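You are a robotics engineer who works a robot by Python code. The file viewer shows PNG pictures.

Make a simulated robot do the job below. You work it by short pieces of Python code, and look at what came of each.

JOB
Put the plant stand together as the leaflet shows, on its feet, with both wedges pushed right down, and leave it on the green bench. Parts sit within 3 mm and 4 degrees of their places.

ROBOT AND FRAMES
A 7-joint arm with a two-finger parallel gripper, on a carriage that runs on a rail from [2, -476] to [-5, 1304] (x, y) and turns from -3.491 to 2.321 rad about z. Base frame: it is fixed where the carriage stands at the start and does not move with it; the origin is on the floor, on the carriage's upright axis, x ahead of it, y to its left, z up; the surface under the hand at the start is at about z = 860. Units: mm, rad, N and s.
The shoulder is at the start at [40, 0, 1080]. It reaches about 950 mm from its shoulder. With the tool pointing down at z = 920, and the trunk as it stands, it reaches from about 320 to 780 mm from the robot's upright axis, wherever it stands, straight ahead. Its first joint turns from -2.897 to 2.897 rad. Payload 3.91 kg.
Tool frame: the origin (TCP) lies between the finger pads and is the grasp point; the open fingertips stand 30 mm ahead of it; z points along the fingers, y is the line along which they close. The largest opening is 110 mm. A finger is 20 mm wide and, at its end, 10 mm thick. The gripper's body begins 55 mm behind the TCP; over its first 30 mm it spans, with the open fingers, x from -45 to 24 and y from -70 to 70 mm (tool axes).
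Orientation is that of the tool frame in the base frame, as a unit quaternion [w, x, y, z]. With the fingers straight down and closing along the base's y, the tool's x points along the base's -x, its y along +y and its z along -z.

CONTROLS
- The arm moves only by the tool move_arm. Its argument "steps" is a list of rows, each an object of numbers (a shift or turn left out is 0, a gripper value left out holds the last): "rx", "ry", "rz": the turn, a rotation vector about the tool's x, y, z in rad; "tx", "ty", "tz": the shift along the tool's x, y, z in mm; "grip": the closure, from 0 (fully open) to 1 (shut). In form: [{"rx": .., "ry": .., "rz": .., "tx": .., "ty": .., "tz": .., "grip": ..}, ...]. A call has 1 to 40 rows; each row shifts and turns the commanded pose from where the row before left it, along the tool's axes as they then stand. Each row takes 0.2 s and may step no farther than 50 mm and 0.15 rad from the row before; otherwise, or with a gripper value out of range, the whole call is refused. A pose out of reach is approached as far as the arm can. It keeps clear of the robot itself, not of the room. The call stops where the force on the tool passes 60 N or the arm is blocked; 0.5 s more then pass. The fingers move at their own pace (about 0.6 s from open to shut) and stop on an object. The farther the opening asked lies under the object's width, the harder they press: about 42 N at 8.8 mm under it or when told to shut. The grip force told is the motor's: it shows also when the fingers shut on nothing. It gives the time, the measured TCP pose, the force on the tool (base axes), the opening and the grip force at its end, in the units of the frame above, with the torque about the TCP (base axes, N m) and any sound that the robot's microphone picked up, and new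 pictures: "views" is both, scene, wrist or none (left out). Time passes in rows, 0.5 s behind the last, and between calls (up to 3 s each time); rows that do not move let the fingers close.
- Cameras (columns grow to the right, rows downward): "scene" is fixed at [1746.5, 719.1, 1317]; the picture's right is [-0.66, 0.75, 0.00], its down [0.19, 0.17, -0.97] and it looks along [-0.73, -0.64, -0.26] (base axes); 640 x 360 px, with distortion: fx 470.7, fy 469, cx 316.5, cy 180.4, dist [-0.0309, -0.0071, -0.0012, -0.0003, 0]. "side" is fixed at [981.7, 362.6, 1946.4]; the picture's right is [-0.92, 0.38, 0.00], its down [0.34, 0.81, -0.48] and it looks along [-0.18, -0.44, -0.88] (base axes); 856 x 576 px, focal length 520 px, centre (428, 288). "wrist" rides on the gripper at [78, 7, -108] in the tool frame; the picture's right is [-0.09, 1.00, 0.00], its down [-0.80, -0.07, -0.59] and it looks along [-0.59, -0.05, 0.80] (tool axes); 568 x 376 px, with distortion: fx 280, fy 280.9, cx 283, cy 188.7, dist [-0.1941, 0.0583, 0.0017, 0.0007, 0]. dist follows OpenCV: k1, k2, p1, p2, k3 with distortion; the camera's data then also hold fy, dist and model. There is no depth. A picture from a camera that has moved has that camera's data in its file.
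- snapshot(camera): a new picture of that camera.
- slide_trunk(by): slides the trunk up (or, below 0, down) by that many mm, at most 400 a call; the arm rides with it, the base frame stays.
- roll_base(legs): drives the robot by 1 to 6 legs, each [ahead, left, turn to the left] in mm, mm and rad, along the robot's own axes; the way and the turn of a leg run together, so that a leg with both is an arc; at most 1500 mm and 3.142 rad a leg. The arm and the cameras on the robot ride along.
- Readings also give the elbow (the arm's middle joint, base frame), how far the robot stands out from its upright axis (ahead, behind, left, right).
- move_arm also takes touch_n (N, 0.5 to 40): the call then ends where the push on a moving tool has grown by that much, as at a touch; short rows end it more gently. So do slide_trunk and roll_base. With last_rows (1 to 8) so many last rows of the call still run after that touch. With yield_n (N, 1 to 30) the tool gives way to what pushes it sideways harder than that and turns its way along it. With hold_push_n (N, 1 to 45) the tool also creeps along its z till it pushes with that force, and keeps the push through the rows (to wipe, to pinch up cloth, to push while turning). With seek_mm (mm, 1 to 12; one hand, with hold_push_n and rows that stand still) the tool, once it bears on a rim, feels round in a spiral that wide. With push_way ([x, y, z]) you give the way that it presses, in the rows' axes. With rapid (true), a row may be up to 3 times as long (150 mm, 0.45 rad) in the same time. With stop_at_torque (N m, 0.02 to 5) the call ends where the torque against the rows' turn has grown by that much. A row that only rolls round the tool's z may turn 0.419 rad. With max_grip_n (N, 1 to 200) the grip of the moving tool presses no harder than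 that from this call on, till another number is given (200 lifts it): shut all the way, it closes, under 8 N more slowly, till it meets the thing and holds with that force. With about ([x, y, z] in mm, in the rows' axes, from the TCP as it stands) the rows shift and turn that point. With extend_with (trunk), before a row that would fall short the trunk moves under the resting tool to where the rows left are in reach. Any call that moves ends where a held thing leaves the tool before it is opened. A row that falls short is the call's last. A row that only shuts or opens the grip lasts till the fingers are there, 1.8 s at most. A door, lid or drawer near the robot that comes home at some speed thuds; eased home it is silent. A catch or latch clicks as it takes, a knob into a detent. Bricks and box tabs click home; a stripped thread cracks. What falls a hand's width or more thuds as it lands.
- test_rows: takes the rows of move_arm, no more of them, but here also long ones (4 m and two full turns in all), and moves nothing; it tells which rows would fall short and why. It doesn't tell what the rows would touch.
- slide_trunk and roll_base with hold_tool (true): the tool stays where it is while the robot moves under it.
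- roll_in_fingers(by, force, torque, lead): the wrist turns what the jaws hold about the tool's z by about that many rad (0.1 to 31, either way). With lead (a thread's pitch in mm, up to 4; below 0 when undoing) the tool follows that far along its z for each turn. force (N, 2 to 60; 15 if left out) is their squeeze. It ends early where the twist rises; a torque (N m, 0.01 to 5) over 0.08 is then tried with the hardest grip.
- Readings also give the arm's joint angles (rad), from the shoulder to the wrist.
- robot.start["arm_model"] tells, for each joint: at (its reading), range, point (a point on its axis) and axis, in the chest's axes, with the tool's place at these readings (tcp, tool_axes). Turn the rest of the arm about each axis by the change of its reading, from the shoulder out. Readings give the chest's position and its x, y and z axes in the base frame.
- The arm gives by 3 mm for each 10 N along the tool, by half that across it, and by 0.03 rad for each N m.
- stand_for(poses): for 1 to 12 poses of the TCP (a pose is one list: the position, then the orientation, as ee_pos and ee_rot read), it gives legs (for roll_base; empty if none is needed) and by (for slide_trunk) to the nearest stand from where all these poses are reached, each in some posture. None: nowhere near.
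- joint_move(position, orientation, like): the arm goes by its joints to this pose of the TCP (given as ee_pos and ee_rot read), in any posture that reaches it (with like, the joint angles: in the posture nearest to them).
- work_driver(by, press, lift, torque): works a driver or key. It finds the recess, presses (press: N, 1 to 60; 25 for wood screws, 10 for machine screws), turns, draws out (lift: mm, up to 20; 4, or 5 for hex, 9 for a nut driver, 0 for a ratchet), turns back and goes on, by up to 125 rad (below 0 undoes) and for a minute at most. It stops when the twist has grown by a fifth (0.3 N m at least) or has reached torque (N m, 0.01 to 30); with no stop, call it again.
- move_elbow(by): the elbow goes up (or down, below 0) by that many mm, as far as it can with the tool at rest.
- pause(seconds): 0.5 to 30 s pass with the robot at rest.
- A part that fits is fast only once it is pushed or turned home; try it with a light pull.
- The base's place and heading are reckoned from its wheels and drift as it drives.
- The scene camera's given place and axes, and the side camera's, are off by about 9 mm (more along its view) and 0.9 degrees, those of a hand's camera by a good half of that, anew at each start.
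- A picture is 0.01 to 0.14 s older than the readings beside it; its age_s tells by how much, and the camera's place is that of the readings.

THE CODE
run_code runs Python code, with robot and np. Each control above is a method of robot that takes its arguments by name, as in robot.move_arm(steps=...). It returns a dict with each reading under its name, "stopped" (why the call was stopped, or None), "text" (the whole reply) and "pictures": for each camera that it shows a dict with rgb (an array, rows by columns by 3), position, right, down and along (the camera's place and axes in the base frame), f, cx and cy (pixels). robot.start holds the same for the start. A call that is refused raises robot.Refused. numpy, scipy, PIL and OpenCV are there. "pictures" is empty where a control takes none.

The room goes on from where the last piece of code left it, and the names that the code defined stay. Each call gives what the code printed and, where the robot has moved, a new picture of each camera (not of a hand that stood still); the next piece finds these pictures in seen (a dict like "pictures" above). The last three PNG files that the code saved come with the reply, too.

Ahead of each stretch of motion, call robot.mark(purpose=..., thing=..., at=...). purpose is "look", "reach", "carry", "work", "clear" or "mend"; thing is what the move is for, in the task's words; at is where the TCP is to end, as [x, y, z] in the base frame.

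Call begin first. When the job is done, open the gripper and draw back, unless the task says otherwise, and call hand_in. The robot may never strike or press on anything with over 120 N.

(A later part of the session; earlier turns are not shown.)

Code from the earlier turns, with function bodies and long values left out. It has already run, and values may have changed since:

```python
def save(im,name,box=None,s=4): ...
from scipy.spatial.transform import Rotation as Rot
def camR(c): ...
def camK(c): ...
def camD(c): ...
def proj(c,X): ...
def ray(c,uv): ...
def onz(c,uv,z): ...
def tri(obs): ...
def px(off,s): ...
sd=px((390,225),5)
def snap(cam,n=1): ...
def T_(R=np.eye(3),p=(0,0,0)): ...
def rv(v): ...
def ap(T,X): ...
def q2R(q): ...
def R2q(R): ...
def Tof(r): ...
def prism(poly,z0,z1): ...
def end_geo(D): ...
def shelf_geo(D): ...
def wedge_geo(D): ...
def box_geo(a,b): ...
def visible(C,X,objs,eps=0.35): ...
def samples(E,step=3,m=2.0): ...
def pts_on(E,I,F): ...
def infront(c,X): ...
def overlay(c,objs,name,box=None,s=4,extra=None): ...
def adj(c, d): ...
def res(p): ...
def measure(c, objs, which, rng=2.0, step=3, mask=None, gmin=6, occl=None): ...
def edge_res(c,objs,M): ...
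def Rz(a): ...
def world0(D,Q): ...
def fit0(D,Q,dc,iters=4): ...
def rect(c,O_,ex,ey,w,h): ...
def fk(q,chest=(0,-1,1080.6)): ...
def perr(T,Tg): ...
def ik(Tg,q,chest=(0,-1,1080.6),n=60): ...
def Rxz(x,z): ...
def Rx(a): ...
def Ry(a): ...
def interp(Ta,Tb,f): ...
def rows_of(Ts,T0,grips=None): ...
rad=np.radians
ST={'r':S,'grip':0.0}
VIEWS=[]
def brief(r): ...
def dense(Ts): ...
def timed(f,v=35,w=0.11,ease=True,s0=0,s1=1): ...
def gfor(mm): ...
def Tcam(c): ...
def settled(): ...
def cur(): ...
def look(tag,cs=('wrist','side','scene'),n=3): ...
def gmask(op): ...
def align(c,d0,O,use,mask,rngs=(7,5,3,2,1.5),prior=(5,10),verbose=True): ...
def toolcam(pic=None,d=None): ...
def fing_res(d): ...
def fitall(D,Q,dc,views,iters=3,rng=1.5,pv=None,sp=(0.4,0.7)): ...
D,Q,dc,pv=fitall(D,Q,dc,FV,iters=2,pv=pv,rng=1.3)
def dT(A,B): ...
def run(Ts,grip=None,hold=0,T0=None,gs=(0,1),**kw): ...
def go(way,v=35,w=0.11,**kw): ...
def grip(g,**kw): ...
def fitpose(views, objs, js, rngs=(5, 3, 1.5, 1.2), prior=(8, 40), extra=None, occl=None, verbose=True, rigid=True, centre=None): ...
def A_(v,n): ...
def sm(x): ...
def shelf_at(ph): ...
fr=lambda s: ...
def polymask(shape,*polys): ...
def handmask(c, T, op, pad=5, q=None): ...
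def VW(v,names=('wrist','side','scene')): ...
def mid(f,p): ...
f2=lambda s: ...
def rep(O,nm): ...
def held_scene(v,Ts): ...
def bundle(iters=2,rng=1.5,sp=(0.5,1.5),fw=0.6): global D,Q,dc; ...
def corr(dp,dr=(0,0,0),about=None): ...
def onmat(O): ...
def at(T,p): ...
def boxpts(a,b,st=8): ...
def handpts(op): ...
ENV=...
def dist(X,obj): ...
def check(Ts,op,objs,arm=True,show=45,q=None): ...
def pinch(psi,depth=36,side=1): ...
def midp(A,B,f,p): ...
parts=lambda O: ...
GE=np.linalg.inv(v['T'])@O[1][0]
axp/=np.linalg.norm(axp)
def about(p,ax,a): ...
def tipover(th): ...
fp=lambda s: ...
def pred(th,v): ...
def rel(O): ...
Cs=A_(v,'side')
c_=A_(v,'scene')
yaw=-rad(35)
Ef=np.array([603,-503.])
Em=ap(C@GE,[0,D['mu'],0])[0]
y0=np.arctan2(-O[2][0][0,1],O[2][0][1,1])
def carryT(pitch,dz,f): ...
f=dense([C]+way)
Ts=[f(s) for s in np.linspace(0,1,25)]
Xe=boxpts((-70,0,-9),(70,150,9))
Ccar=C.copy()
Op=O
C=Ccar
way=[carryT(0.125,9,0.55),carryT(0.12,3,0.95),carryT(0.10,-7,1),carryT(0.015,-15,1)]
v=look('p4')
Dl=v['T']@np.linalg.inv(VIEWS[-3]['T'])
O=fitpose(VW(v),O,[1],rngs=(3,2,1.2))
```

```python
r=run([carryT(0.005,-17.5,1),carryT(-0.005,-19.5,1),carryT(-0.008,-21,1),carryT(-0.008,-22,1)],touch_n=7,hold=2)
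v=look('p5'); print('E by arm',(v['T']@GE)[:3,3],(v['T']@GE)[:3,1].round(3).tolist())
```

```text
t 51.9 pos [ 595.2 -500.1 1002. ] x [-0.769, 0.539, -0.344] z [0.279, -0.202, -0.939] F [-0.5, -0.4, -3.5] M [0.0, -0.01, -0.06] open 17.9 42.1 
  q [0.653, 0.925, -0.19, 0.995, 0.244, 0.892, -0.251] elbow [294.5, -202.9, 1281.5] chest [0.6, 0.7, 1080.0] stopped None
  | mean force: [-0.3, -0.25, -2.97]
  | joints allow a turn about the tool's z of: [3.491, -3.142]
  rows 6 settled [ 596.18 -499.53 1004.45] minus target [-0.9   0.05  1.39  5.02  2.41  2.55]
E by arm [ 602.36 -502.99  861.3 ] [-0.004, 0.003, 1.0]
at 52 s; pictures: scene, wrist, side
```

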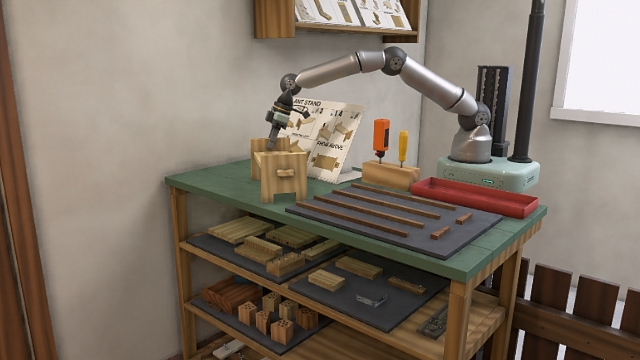

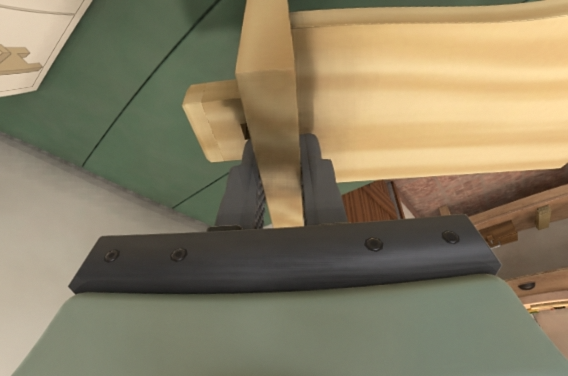

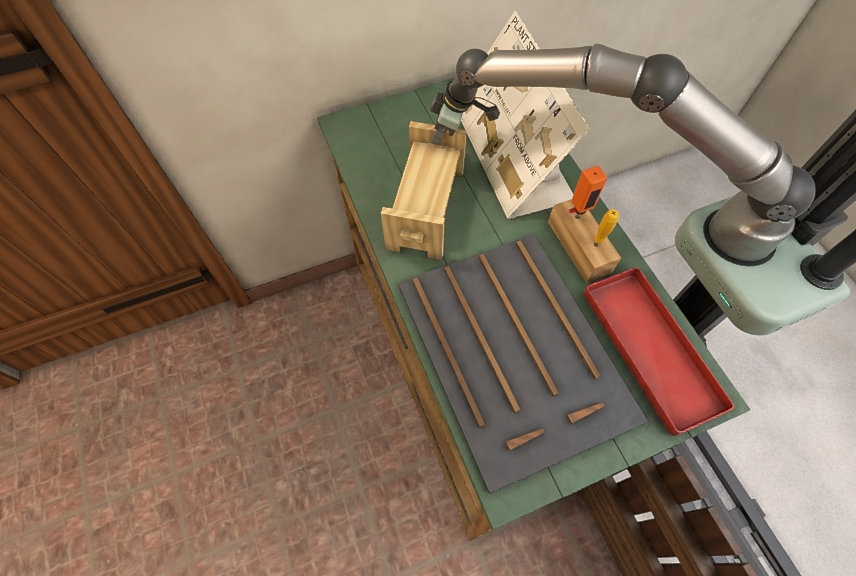

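```python
r=run([carryT(-0.008,-23,1),carryT(-0.008,-23.8,1)],touch_n=5,hold=2)
v=look('p6'); print('E by arm',(v['T']@GE)[:3,3],(v['T']@GE)[:3,1].round(3).tolist())
```

```text
t 52.9 pos [ 595.1 -500.6 1001.8] x [-0.768, 0.539, -0.347] z [0.28, -0.204, -0.938] F [-1.0, -0.8, 0.7] M [0.03, -0.03, 0.07] open 17.9 42.6 
  q [0.654, 0.927, -0.19, 0.993, 0.246, 0.89, -0.253] elbow [294.5, -202.9, 1281.5] chest [0.4, 0.7, 1080.1] stopped None
  | mean force: [-0.83, 0.12, 0.76]
  | joints allow a turn about the tool's z of: [3.491, -3.142]
  rows 4 settled [ 596.05 -500.   1004.21] minus target [-1.03 -0.42  2.96  4.56  0.85  3.28]
E by arm [ 602.45 -503.52  861.07] [-0.005, 0.004, 1.0]
at 53 s; pictures: scene, wrist, side
```

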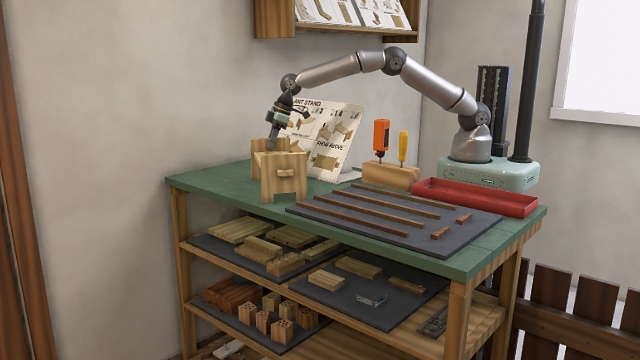

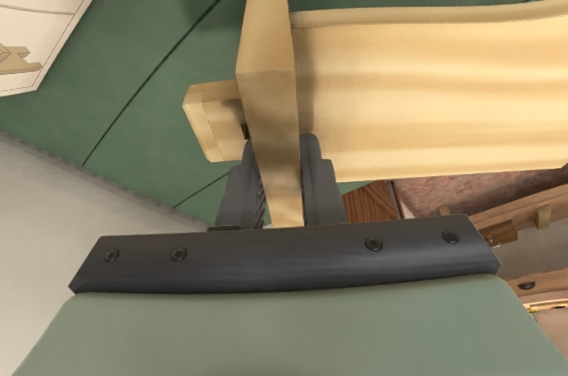

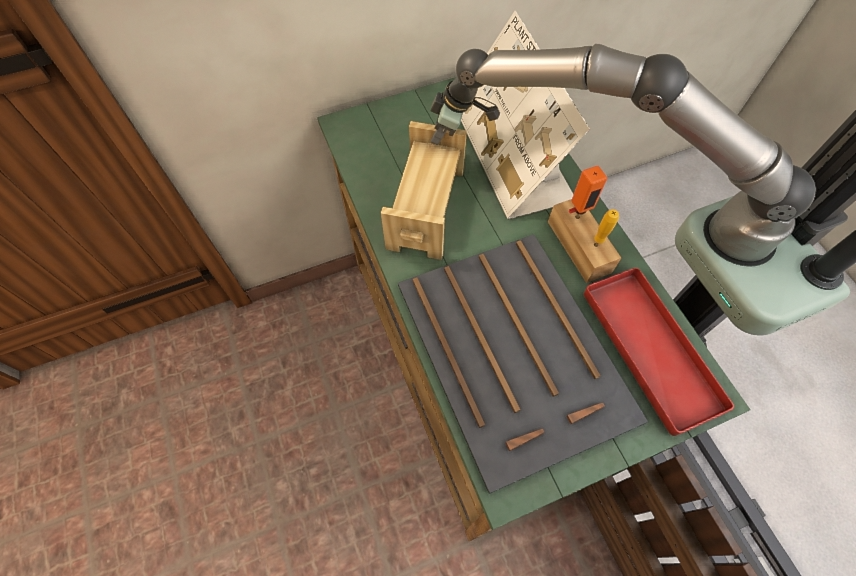

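```python
robot.mark(purpose='clear',thing='plant stand',at=[585,-490,1070])
r=grip(gfor(38))
v=look('p7')
Ol=[O[0],(v['T']@GE,O[1][1]),(T_(p=(0,0,-3.5))@T_(p=O[2][0][:3,3])@T_(Rz(-0.6))@T_(),O[2][1]),O[3],O[4]]
Ol=fitpose(VW(v),Ol,[2],rngs=(5,3,2,1.2)); Ol=fitpose(VW(v,('side','scene')),Ol,[0],rngs=(3,2,1.2)); Ol=fitpose(VW(v),Ol,[1],rngs=(3,2,1.2),prior=(2,8)); rel(Ol); O=Ol
W=world0(D,Q); O[3]=W[3]; O[4]=W[4]
def wedge_pick(Tw,tau,back=2.0,clr=1.3,yawoff=None):
    # wedge frame: x head->tip, y across (0..w0), z up
    hd=ap(Tw,[0,D['w0']/2,0])[0]; tp=ap(Tw,[D['wl'],D['w1']/2,0])[0]; a=(tp-hd); a[2]=0; a/=np.linalg.norm(a)
    z=a*np.sin(tau)+np.array([0,0,-np.cos(tau)]); R=Rxz(a,z)
    corner=hd+a*back; corner[2]=Q['zm']+clr
    return T_(R,corner-R@[-10*np.sign(tau),0,30])
tau=rad(33); Tk=wedge_pick(O[4][0],tau); print(Tk[:3,3],Tk[:3,:3].round(2).tolist())
C=ST['cmd']; Tpre=T_(p=(0,0,50))@Tk
way=[C@T_(p=(0,0,-50)),midp(C,Tpre,0.15,(580,-420,1085)),midp(C,Tpre,0.55,(595,-100,1070)),midp(C,Tpre,0.92,(610,170,990)),Tpre]
f=dense([C]+way); check([f(s) for s in np.linspace(0,1,50)],38,{**ENV,**parts(O)},show=60)
print(robot.test_rows(steps=rows_of(timed(f,v=42)+[Tk],C))['text'])
```

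```text
t 53.9 pos [ 595.2 -500.6 1002. ] x [-0.768, 0.539, -0.347] z [0.28, -0.204, -0.938] F [0.4, -0.4, -0.4] M [-0.01, -0.03, 0.0] open 37.7 0.1 
  q [0.654, 0.925, -0.19, 0.993, 0.246, 0.89, -0.253] elbow [294.5, -202.9, 1281.5] chest [0.4, 0.7, 1080.1] stopped None
  | mean force: [-0.23, 0.25, -0.32]
  | joints allow a turn about the tool's z of: [3.491, -3.142]
fitpose [-0.96 -0.85 -0.71  5.46  4.88 -2.53] n [161, 86, 102] rms 0.27 sd [0.07 0.11 0.1  1.07 1.05 0.76]
fitpose [ 0.07  0.14  0.31  7.02 -4.71  0.84] n [173, 76] rms 0.2 sd [0.21 0.27 0.29 2.15 2.39 3.28]
fitpose [-3.48  0.28 -2.17 10.13 13.71 -9.66] n [40, 42, 20] rms 0.27 sd [0.43 0.51 0.36 3.29 2.55 1.54]
E mortise centre in shelf [  -0.24 -119.47   -0.58] tilt [-0.99  3.13 -7.76] feet [ 599.13 -503.25  859.13]
F mortise centre in shelf [ -0.35 147.03  -0.24] tilt [ -3.18 -14.42   4.41] feet [ 751.32 -284.72  859.93]
shelf [ 667.79 -405.56  954.05] [0.5667, 0.8239, 0.0017] [0.8239, -0.5667, -0.0071]
[614.59 220.44 903.17] [[-0.84, -0.0, -0.54], [-0.0, 1.0, -0.0], [0.54, 0.0, -0.84]]
{'fingers-mat': (51.6, 49), 'fingers-battens': (45.0, 49), 'fingers-B': (8.3, 0), 'fingers-shelf': (6.8, 0), 'fingers-w2': (41.0, 49), 'body-B': (35.0, 0)} of 50 reach 722 q [-0.31  1.17  0.02  0.69  0.16  1.83  0.31]
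every row is in reach
at 54 s; pictures: scene, wrist, side
```

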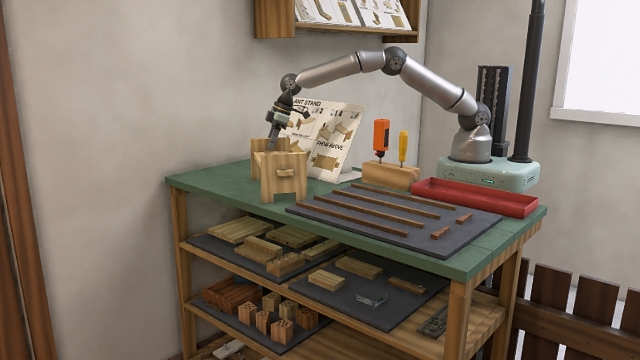

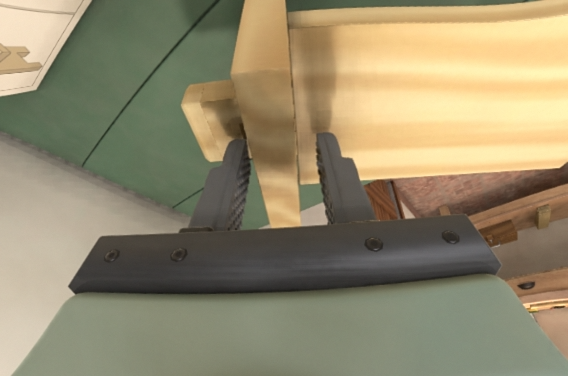

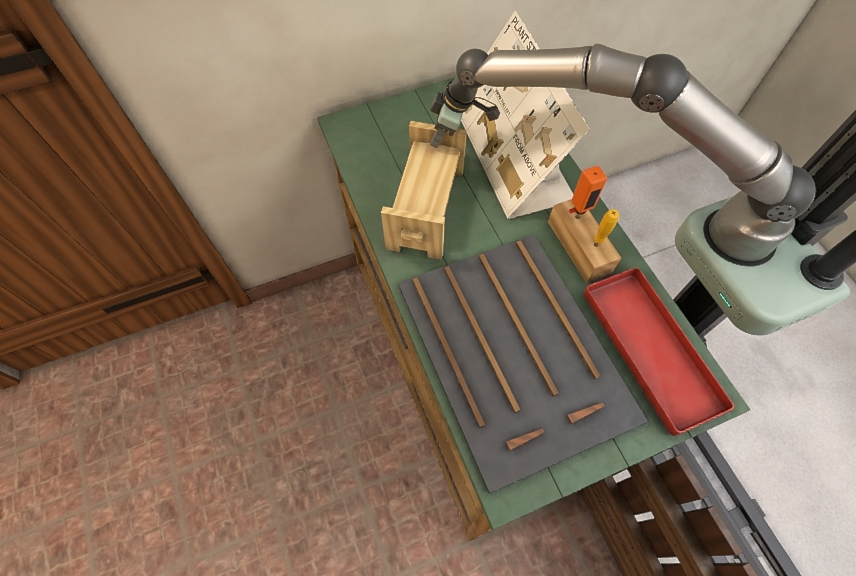

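```python
robot.mark(purpose='reach',thing='first wedge',at=[615,220,903])
r=run(timed(f,v=42,w=0.1))
v=look('w1')
overlay(A_(v,'wrist'),O,'a.png',(220,20,360,230),6)
save(v['wrist']['rgb'],'b.png',(250,40,330,190),9)
```

```text
t 58.6 pos [612.3 221.8 954.2] x [-0.836, -0.003, 0.548] z [-0.548, -0.003, -0.836] F [-0.3, 0.3, 1.1] M [0.04, 0.01, -0.02] open 37.7 0.1 
  q [-0.297, 1.18, 0.054, 0.681, 0.131, 1.834, 0.326] elbow [389.2, 109.3, 1191.9] chest [0.3, 0.6, 1080.1] stopped None
  | joints allow a turn about the tool's z of: [2.793, -3.491]
  rows 21 settled [614.24 222.59 953.83] minus target [-0.35  2.15  0.66 -3.24  5.81 -2.46]
at 59 s; pictures: scene, wrist, side, a.png, b.png
```

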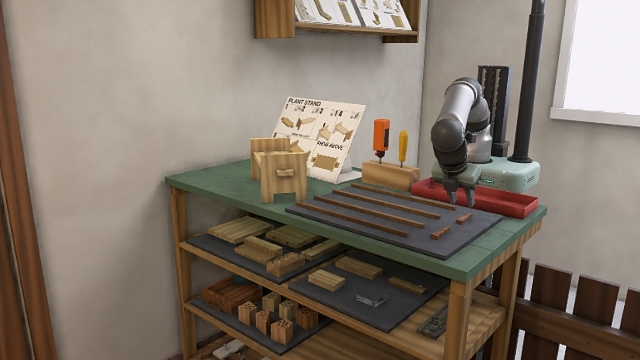

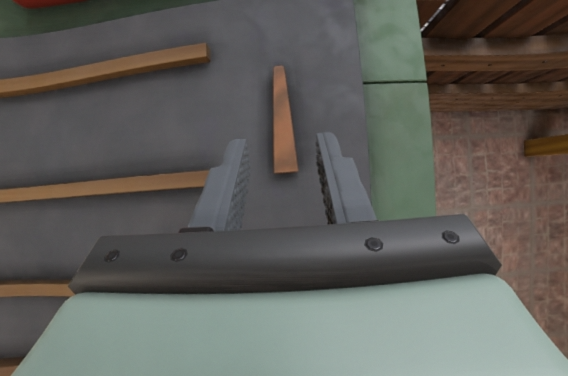

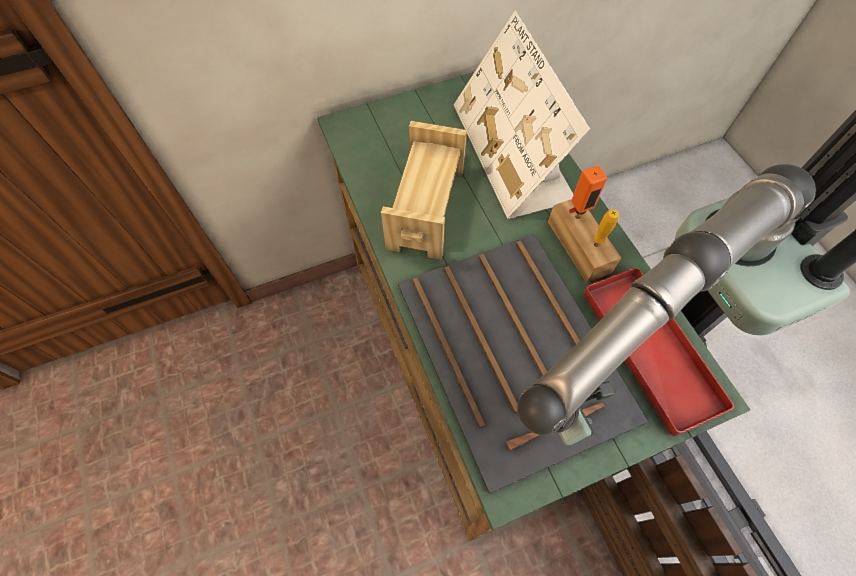

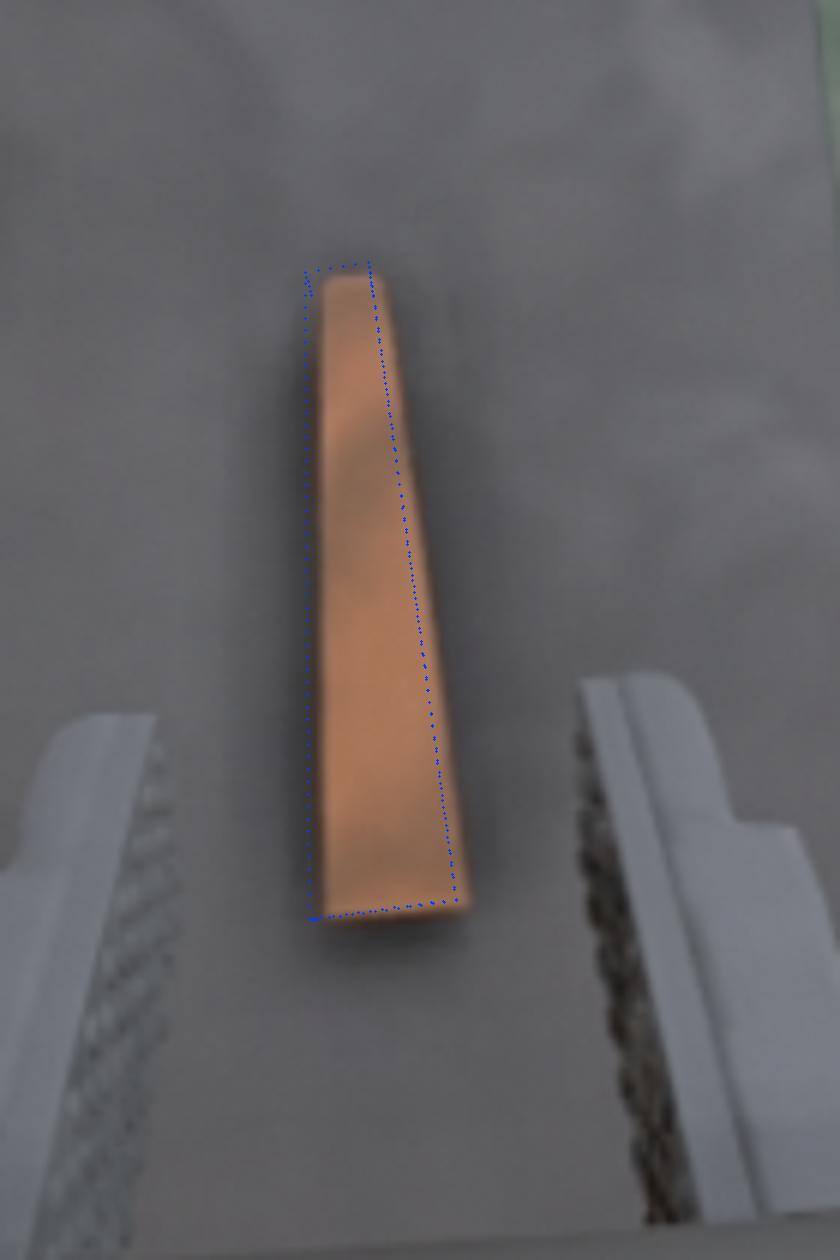

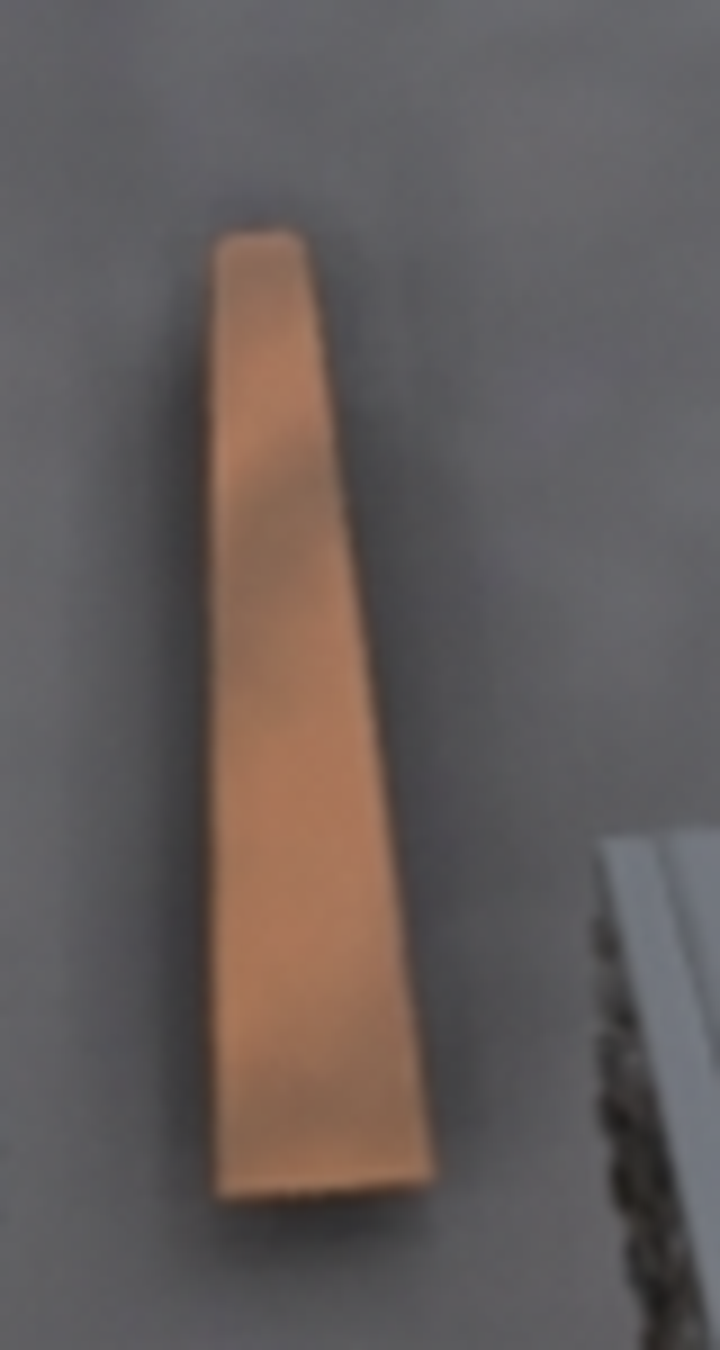

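```python
c=A_(v,'wrist'); k=px((250,40),9)
X=onz(c,[k(218,1198),k(437,1184),k(214,250),k(305,245),k(260,231)],Q['zm']+12); print(X)
hd=(X[0]+X[1])/2; a=X[4]-hd; print('len',np.linalg.norm(a),'head',np.linalg.norm(X[0]-X[1]),'tip',np.linalg.norm(X[2]-X[3]),'head vs axis',np.degrees(np.arccos((X[1]-X[0])@a/np.linalg.norm(a)/np.linalg.norm(X[1]-X[0]))))
WL,W0,W1,WT=80.0,18.0,8.0,12.0
def wedge_geo2(WL=80.0,W0=18.0,W1=8.0,WT=12.0,ch=1.2):
    E=[]
    wc=W1+(W0-W1)*ch/WL
    for sy in(-1,1):
        E+=[((0,sy*W0/2,-WT/2),(0,sy*W0/2,WT/2)),((0,-W0/2,sy*WT/2),(0,W0/2,sy*WT/2))]
        E+=[((WL,-W1/2+ch,sy*(WT/2-ch)),(WL,W1/2-ch,sy*(WT/2-ch))),((WL,sy*(W1/2-ch),-WT/2+ch),(WL,sy*(W1/2-ch),WT/2-ch))]
        for sz in(-1,1): E.append(((0,sy*W0/2,sz*WT/2),(WL-ch,sy*wc/2,sz*WT/2)))
    B=[(np.array([0,-(W0+(W1-W0)*f)/2,-WT/2]),np.array([WL*f if f<1 else WL-ch,(W0+(W1-W0)*f)/2,WT/2])) for f in np.linspace(0.04,1,25)]
    return np.array(E,float),B
gw=wedge_geo2()
O[4]=(T_(Rxz(a,[0,0,1]),(hd[0],hd[1],Q['zm']+6)),gw)
O[3]=(T_(Rz(np.pi+0.005),(747.9,221.2,Q['zm']+6)),gw)
O=fitpose(VW(v,('wrist',)),O,[4],rngs=(2,1.2),prior=(3,3,0.3,1,1,30)); print(O[4][0][:3,3],O[4][0][:3,0].round(4).tolist())
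overlay(c,O,'a.png',(250,40,330,190),9)
```

```text
[[609.29 213.37 883.26]
 [609.34 231.19 883.26]
 [530.85 218.09 883.26]
 [531.08 225.63 883.26]
 [529.54 222.   883.26]]
len 79.77702055975416 head 17.823089473261902 tip 7.543253813245494 head vs axis 90.35743773431061
fitpose [-0.04 -0.04 -0.01  0.   -0.01 -0.9 ] n [28] rms 0.16 sd [0.22 0.1  0.3  1.   1.   2.41]
[609.27 222.25 877.25] [-1.0, -0.0027, -0.0]
at 59 s; pictures: a.png
```

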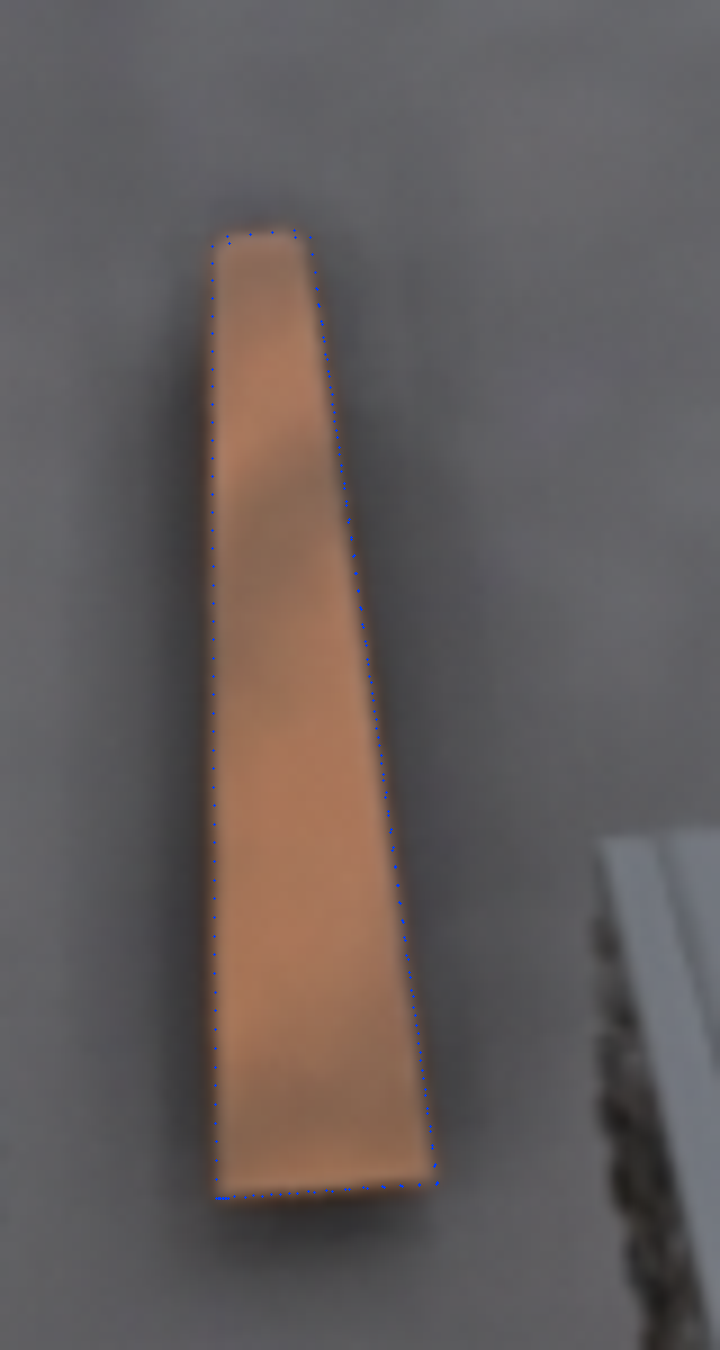

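```python
def wedge_pick(Tw,tau,back=2.5,clr=1.5):
    hd=Tw[:3,3].copy(); a=Tw[:3,0].copy(); a[2]=0; a/=np.linalg.norm(a)
    z=a*np.sin(tau)+np.array([0,0,-np.cos(tau)]); R=Rxz(a,z)
    corner=hd+a*back; corner[2]=Q['zm']+clr
    return T_(R,corner-R@[-10*np.sign(tau+1e-9),0,30])
Tk=T_(p=(0.3,-1.0,0))@wedge_pick(O[4][0],tau); print(Tk[:3,3])
r=go([Tk],v=16,grip=gfor(30),hold=2)
v=look('w2',cs=('wrist',))
O=fitpose(VW(v,('wrist',)),O,[4],rngs=(4,2,1.2),prior=(3,3,1.5,1,1,30)); Gk=np.linalg.inv(v['T'])@O[4][0]; print(O[4][0][:3,3],Gk[:3,3],Gk[:3,:3].round(3).tolist(),'low corner',ap(v['T'],[-10,0,30]))
overlay(A_(v,'wrist'),O,'a.png',(220,20,360,230),5)
```

```text
[615.03 221.26 903.37]
t 60.3 pos [614.6 221.1 902. ] x [-0.834, -0.003, 0.551] z [-0.551, -0.003, -0.834] F [-0.5, -0.5, 0.6] M [0.02, 0.04, 0.01] open 29.9 0.5 
  q [-0.295, 1.25, 0.052, 0.681, 0.126, 1.768, 0.309] elbow [398.0, 111.0, 1165.9] chest [0.4, 0.7, 1080.0] stopped None
  | mean force: [0.33, 0.1, 0.73]
  | joints allow a turn about the tool's z of: [2.793, -3.491]
  rows 7 settled [615.74 220.16 901.4 ] minus target [ 0.72 -1.1  -1.97 -1.18  8.08  0.76]
fitpose [ 0.34 -0.42 -0.43  0.   -0.01  6.02] n [28] rms 0.15 sd [0.84 0.13 1.52 1.   1.   1.97]
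[609.61 221.83 876.83] [-8.44  1.71 23.88] [[0.834, -0.005, 0.551], [-0.005, -1.0, -0.001], [0.551, -0.002, -0.834]] low corner [[607.54 220.1  870.86]]
at 60 s; pictures: scene, wrist, side, a.png
```

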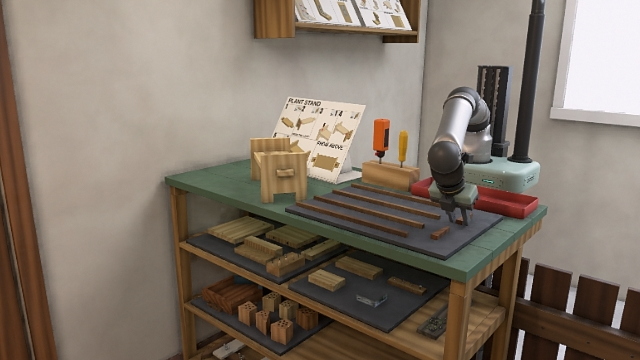

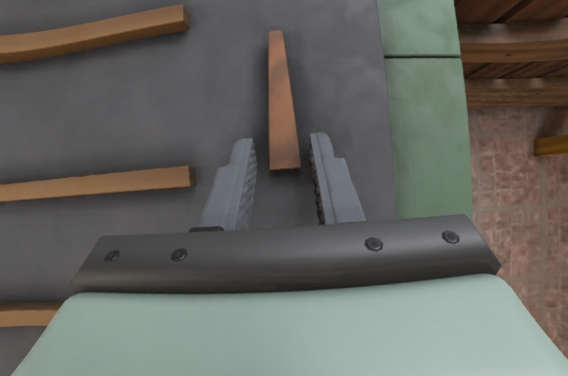

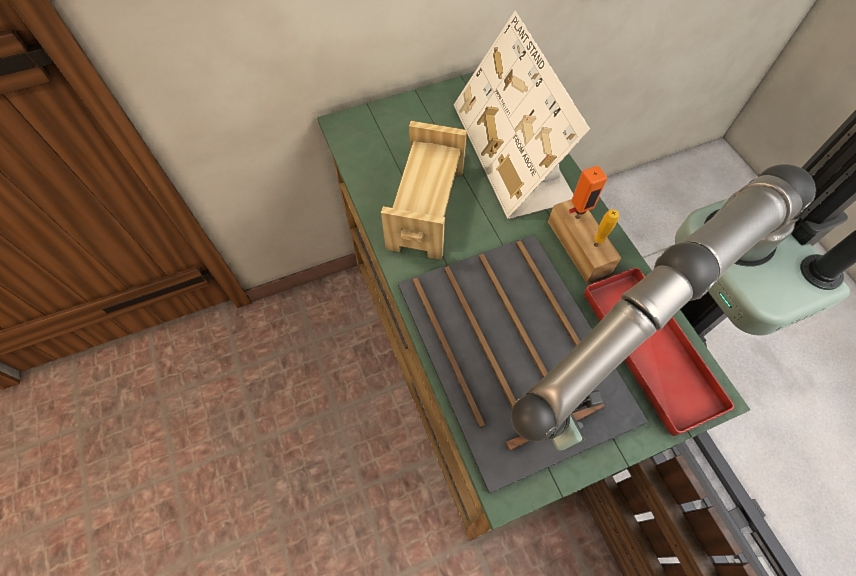

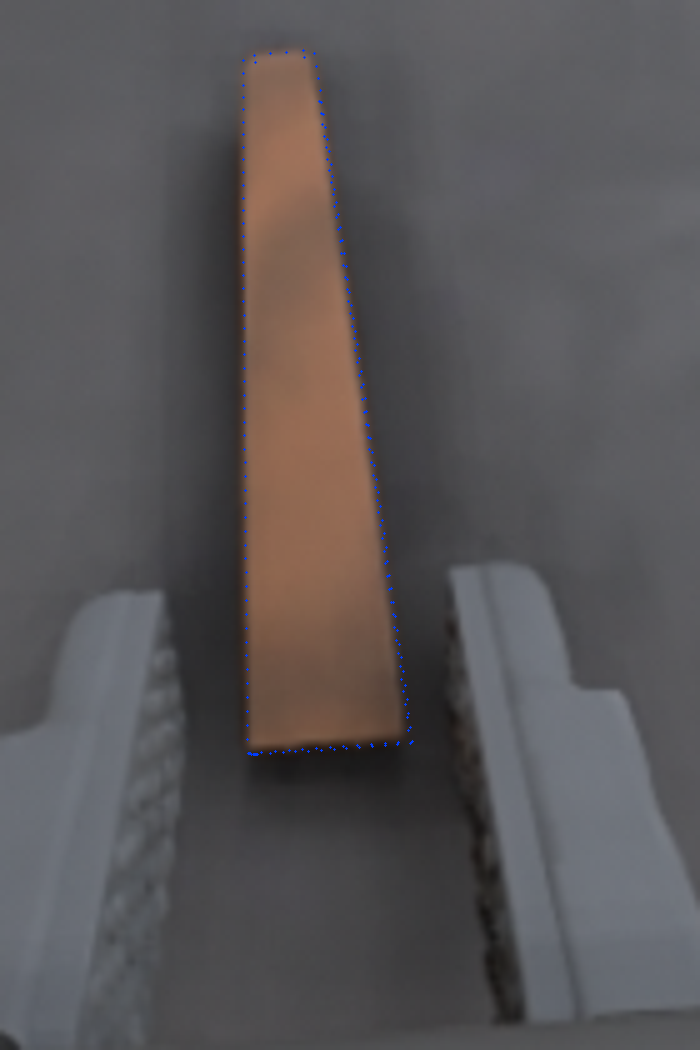

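```python
r=run([corr((0,1.3,0.5))],grip=gfor(25))
r=grip(1.0)
v=look('w3',cs=('wrist',))
O=fitpose(VW(v,('wrist',)),O,[4],rngs=(4,2,1.2),prior=(3,3,1.0,10,10,50)); Gk=np.linalg.inv(v['T'])@O[4][0]; print(O[4][0][:3,3],Gk[:3,3],Gk[:3,:3].round(3).tolist())
overlay(A_(v,'wrist'),O,'a.png',(220,20,360,230),5)
```

```text
t 60.8 pos [615.2 222.1 902.8] x [-0.834, -0.003, 0.551] z [-0.551, -0.003, -0.834] F [0.6, -0.1, 1.4] M [0.0, 0.01, 0.0] open 24.9 0.0 
  q [-0.297, 1.25, 0.052, 0.679, 0.127, 1.768, 0.312] elbow [396.0, 111.9, 1166.8] chest [0.5, 0.8, 1080.0] stopped None
  | joints allow a turn about the tool's z of: [2.793, -3.491]
  rows 1 settled [615.63 222.88 902.5 ] minus target [ 0.61  0.31 -1.37 -1.04  8.09 -0.49]
t 61.4 pos [615.1 222.  902.9] x [-0.834, -0.003, 0.551] z [-0.551, -0.003, -0.834] F [0.3, -0.1, -0.9] M [0.0, 0.0, 0.01] open 16.5 41.6 
  q [-0.297, 1.25, 0.052, 0.679, 0.127, 1.768, 0.312] elbow [396.0, 111.9, 1166.8] chest [0.5, 0.7, 1080.0] stopped None
  | mean force: [-0.11, -0.2, 0.12]
  | joints allow a turn about the tool's z of: [2.793, -3.491]
fitpose [-0.7   1.25 -0.12  0.   -0.7  -2.51] n [21] rms 0.14 sd [ 0.68  0.18  0.99 10.    9.95  3.21]
[608.91 223.08 876.71] [-8.75  0.37 25.37] [[0.834, -0.004, 0.552], [-0.004, -1.0, -0.001], [0.552, -0.001, -0.834]]
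at 61 s; pictures: scene, wrist, side, a.png
```

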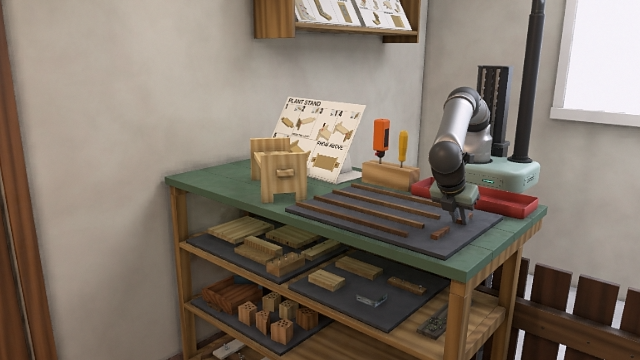

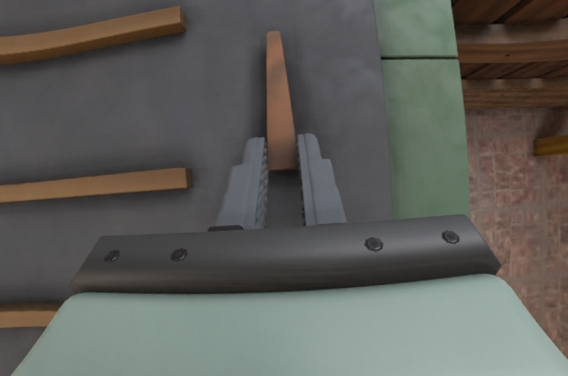

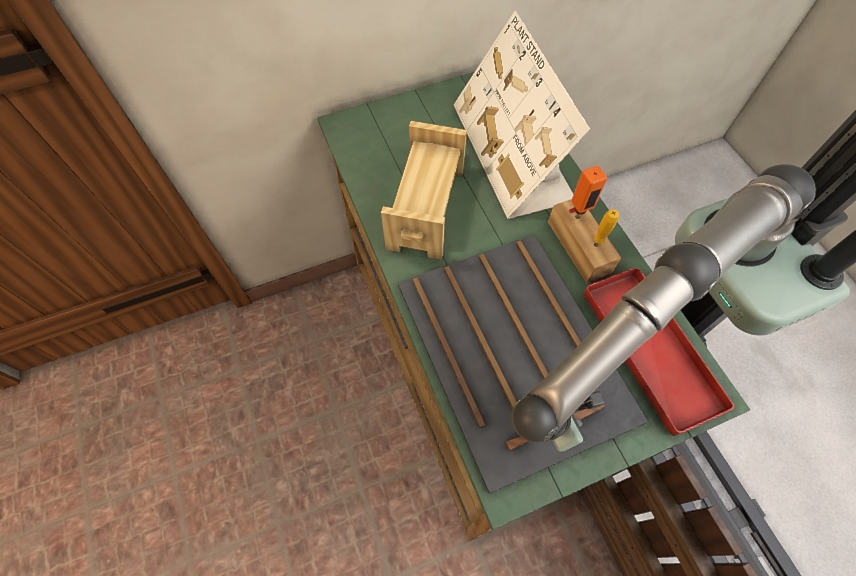

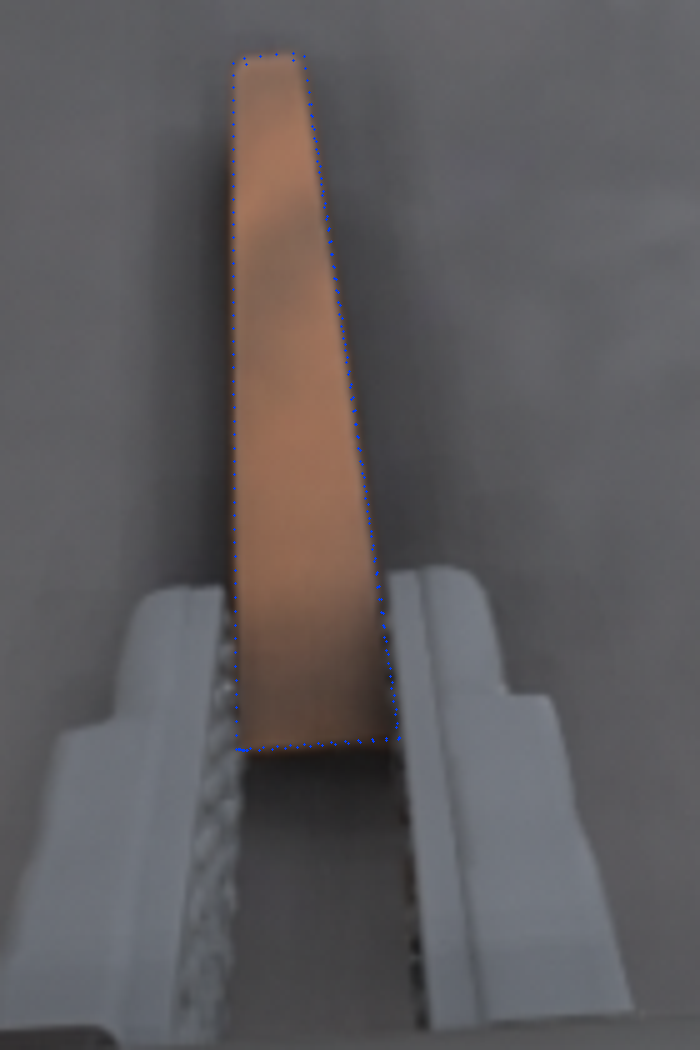

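```python
v=look('w3b',cs=('side','scene','wrist'))
fx=[(A_(v,n),None) for n in('side','scene')]
Of=fitpose(fx,O,[2],rngs=(2,1.2),prior=(2,2,2,5,5,10)); Of=fitpose(fx,Of,[1],rngs=(2,1.2),prior=(2,2,2,5,5,10)); Of=fitpose(fx,Of,[0],rngs=(2,1.2),prior=(2,2,2,5,5,10)); rel(Of)
def level(T,z=None):
    R=Rxz(T[:3,0]*[1,1,0],[0,0,1]); p=T[:3,3].copy()
    if z is not None: p[2]=z
    return T_(R,p)
SH=level(O[2][0],954.3)
def wedge_at(SH,sgn,h,lean=0.07,dy=0,dx=0):
    # wedge pose with its tip h over the tenon's top, hole on side sgn of the shelf
    R=Rxz([0,-sgn*np.sin(lean),-np.cos(lean)],[-1,0,0]); tip=np.array([dx,sgn*(135+dy),9+h])
    return SH@T_(R,tip-R@[80,0,0])
Gk[1,3]=0.2; Gi=np.linalg.inv(Gk)
Tin=wedge_at(SH,-1,14)@Gi; Thi=wedge_at(SH,-1,72,dy=3)@Gi; print(Tin[:3,3],Tin[:3,:3].round(2).tolist())
C=ST['cmd']
way=[at(C,C[:3,3]+[-3,0,45]),midp(C,Thi,0.3,(600,110,1050)),midp(C,Thi,0.7,(600,-220,1125)),midp(C,Thi,0.97,(595,-440,1135)),Thi,Tin]
f=dense([C]+way); Ts=[f(s) for s in np.linspace(0,1,70)]
check(Ts,17,{**ENV,**parts(O[:4])},show=70)
Xw=boxpts((0,-9,-6),(80,9,6),4); print([round(min(dist(ap(T@Gk,Xw),O[j]) for j in(0,1,2))) for T in Ts[40:]])
print(robot.test_rows(steps=rows_of(timed(f,v=42),C))['text'],len(timed(f,v=42)))
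```

```text
fitpose [ 0.32  0.61 -0.58  2.07 -1.06  0.45] n [96, 77] rms 0.22 sd [0.17 0.25 0.25 2.35 3.48 1.89]
fitpose [ -0.94  -0.65   0.56 -12.59  11.24 -10.79] n [123, 19] rms 0.22 sd [0.97 1.25 0.92 7.33 8.33 9.06]
fitpose [-0.09 -0.22 -0.35  0.8   1.03 -1.4 ] n [169, 77] rms 0.19 sd [0.2  0.26 0.29 1.93 2.1  3.02]
E mortise centre in shelf [  -0.41 -119.66    0.82] tilt [-19.95   4.85 -19.17] feet [ 598.19 -503.9   859.69]
F mortise centre in shelf [ -0.02 146.11  -0.35] tilt [ -5.41 -13.42   2.56] feet [ 751.23 -284.94  859.58]
shelf [ 668.11 -404.94  953.47] [0.5664, 0.8242, 0.004] [0.8242, -0.5663, -0.0074]
[ 566.32 -507.22 1063.79] [[-0.42, 0.57, 0.71], [0.36, 0.82, -0.44], [-0.83, 0.07, -0.55]]
{'fingers-mat': (2.3, 0), 'fingers-bench': (12.3, 0), 'fingers-battens': (28.3, 0), 'fingers-B': (30.7, 69), 'fingers-w1': (46.7, 0), 'body-leaflet': (28.9, 69), 'body-mat': (54.5, 0), 'body-bench': (64.5, 0), 'body-battens': (43.3, 0), 'body-B': (67.2, 69), 'body-w1': (42.2, 0), 'cam-leaflet': (22.0, 69), 'arm-leaflet': (27.8, 69)} of 70 reach 721 q [ 1.21  0.7   0.54  1.59  0.62 -0.02 -0.93]
[111, 105, 100, 95, 92, 91, 91, 93, 88, 84, 82, 80, 79, 80, 81, 81, 73, 64, 57, 49, 41, 36, 34, 32, 29, 24, 15, 2, -1, -2]
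every row is in reach 24
at 61 s; pictures: scene, wrist, side
```

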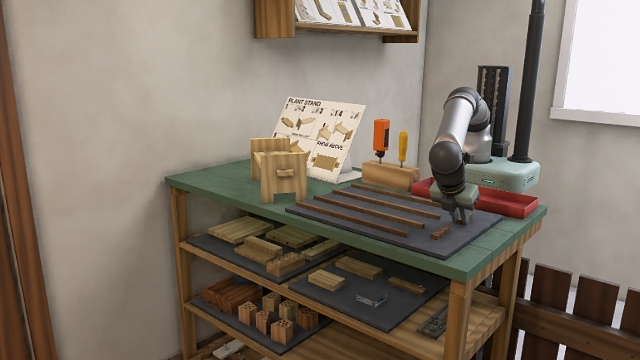

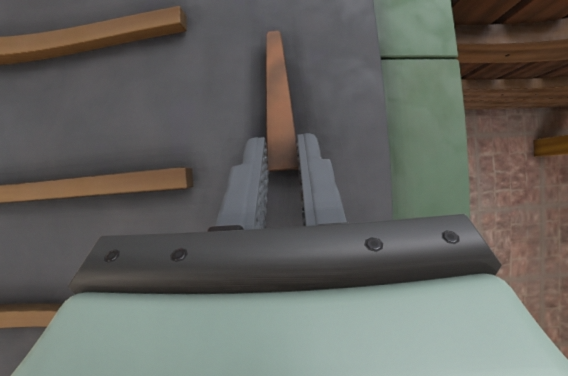

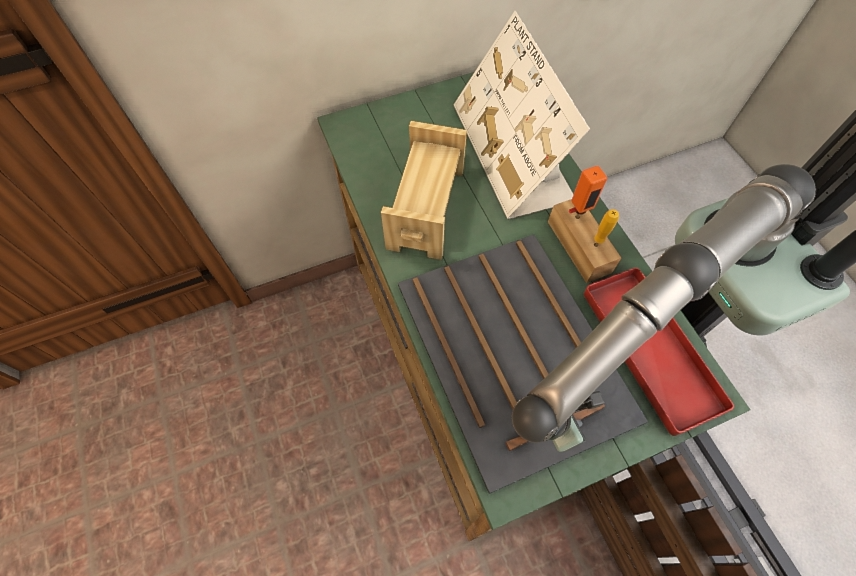

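```python
vv=[x for x in VIEWS if x['tag']=='r4'][0]; v0=VIEWS[0]; vb=[x for x in VIEWS if x['tag']=='p2'][0]
def showtool(v,n,name,s=9):
    c=A_(v,n); X=ap(v['T'],[(x,0,z) for x in(-50,0,50,78,100,120) for z in(-250,-205,-150,-130,-108,-85,-55,0,30)])
    u=proj(c,X); box=tuple(np.r_[u.min(0)-12,u.max(0)+12].astype(int))
    overlay(c,[(v['T'],box_geo((45,-16,-150),(106,30,-92)))],name,box,s,extra=X)
showtool(vv,'scene','a.png',12); showtool(v0,'side','b.png',8); showtool(vb,'side','c.png',8)
```

```text
at 61 s; pictures: a.png, b.png, c.png
```

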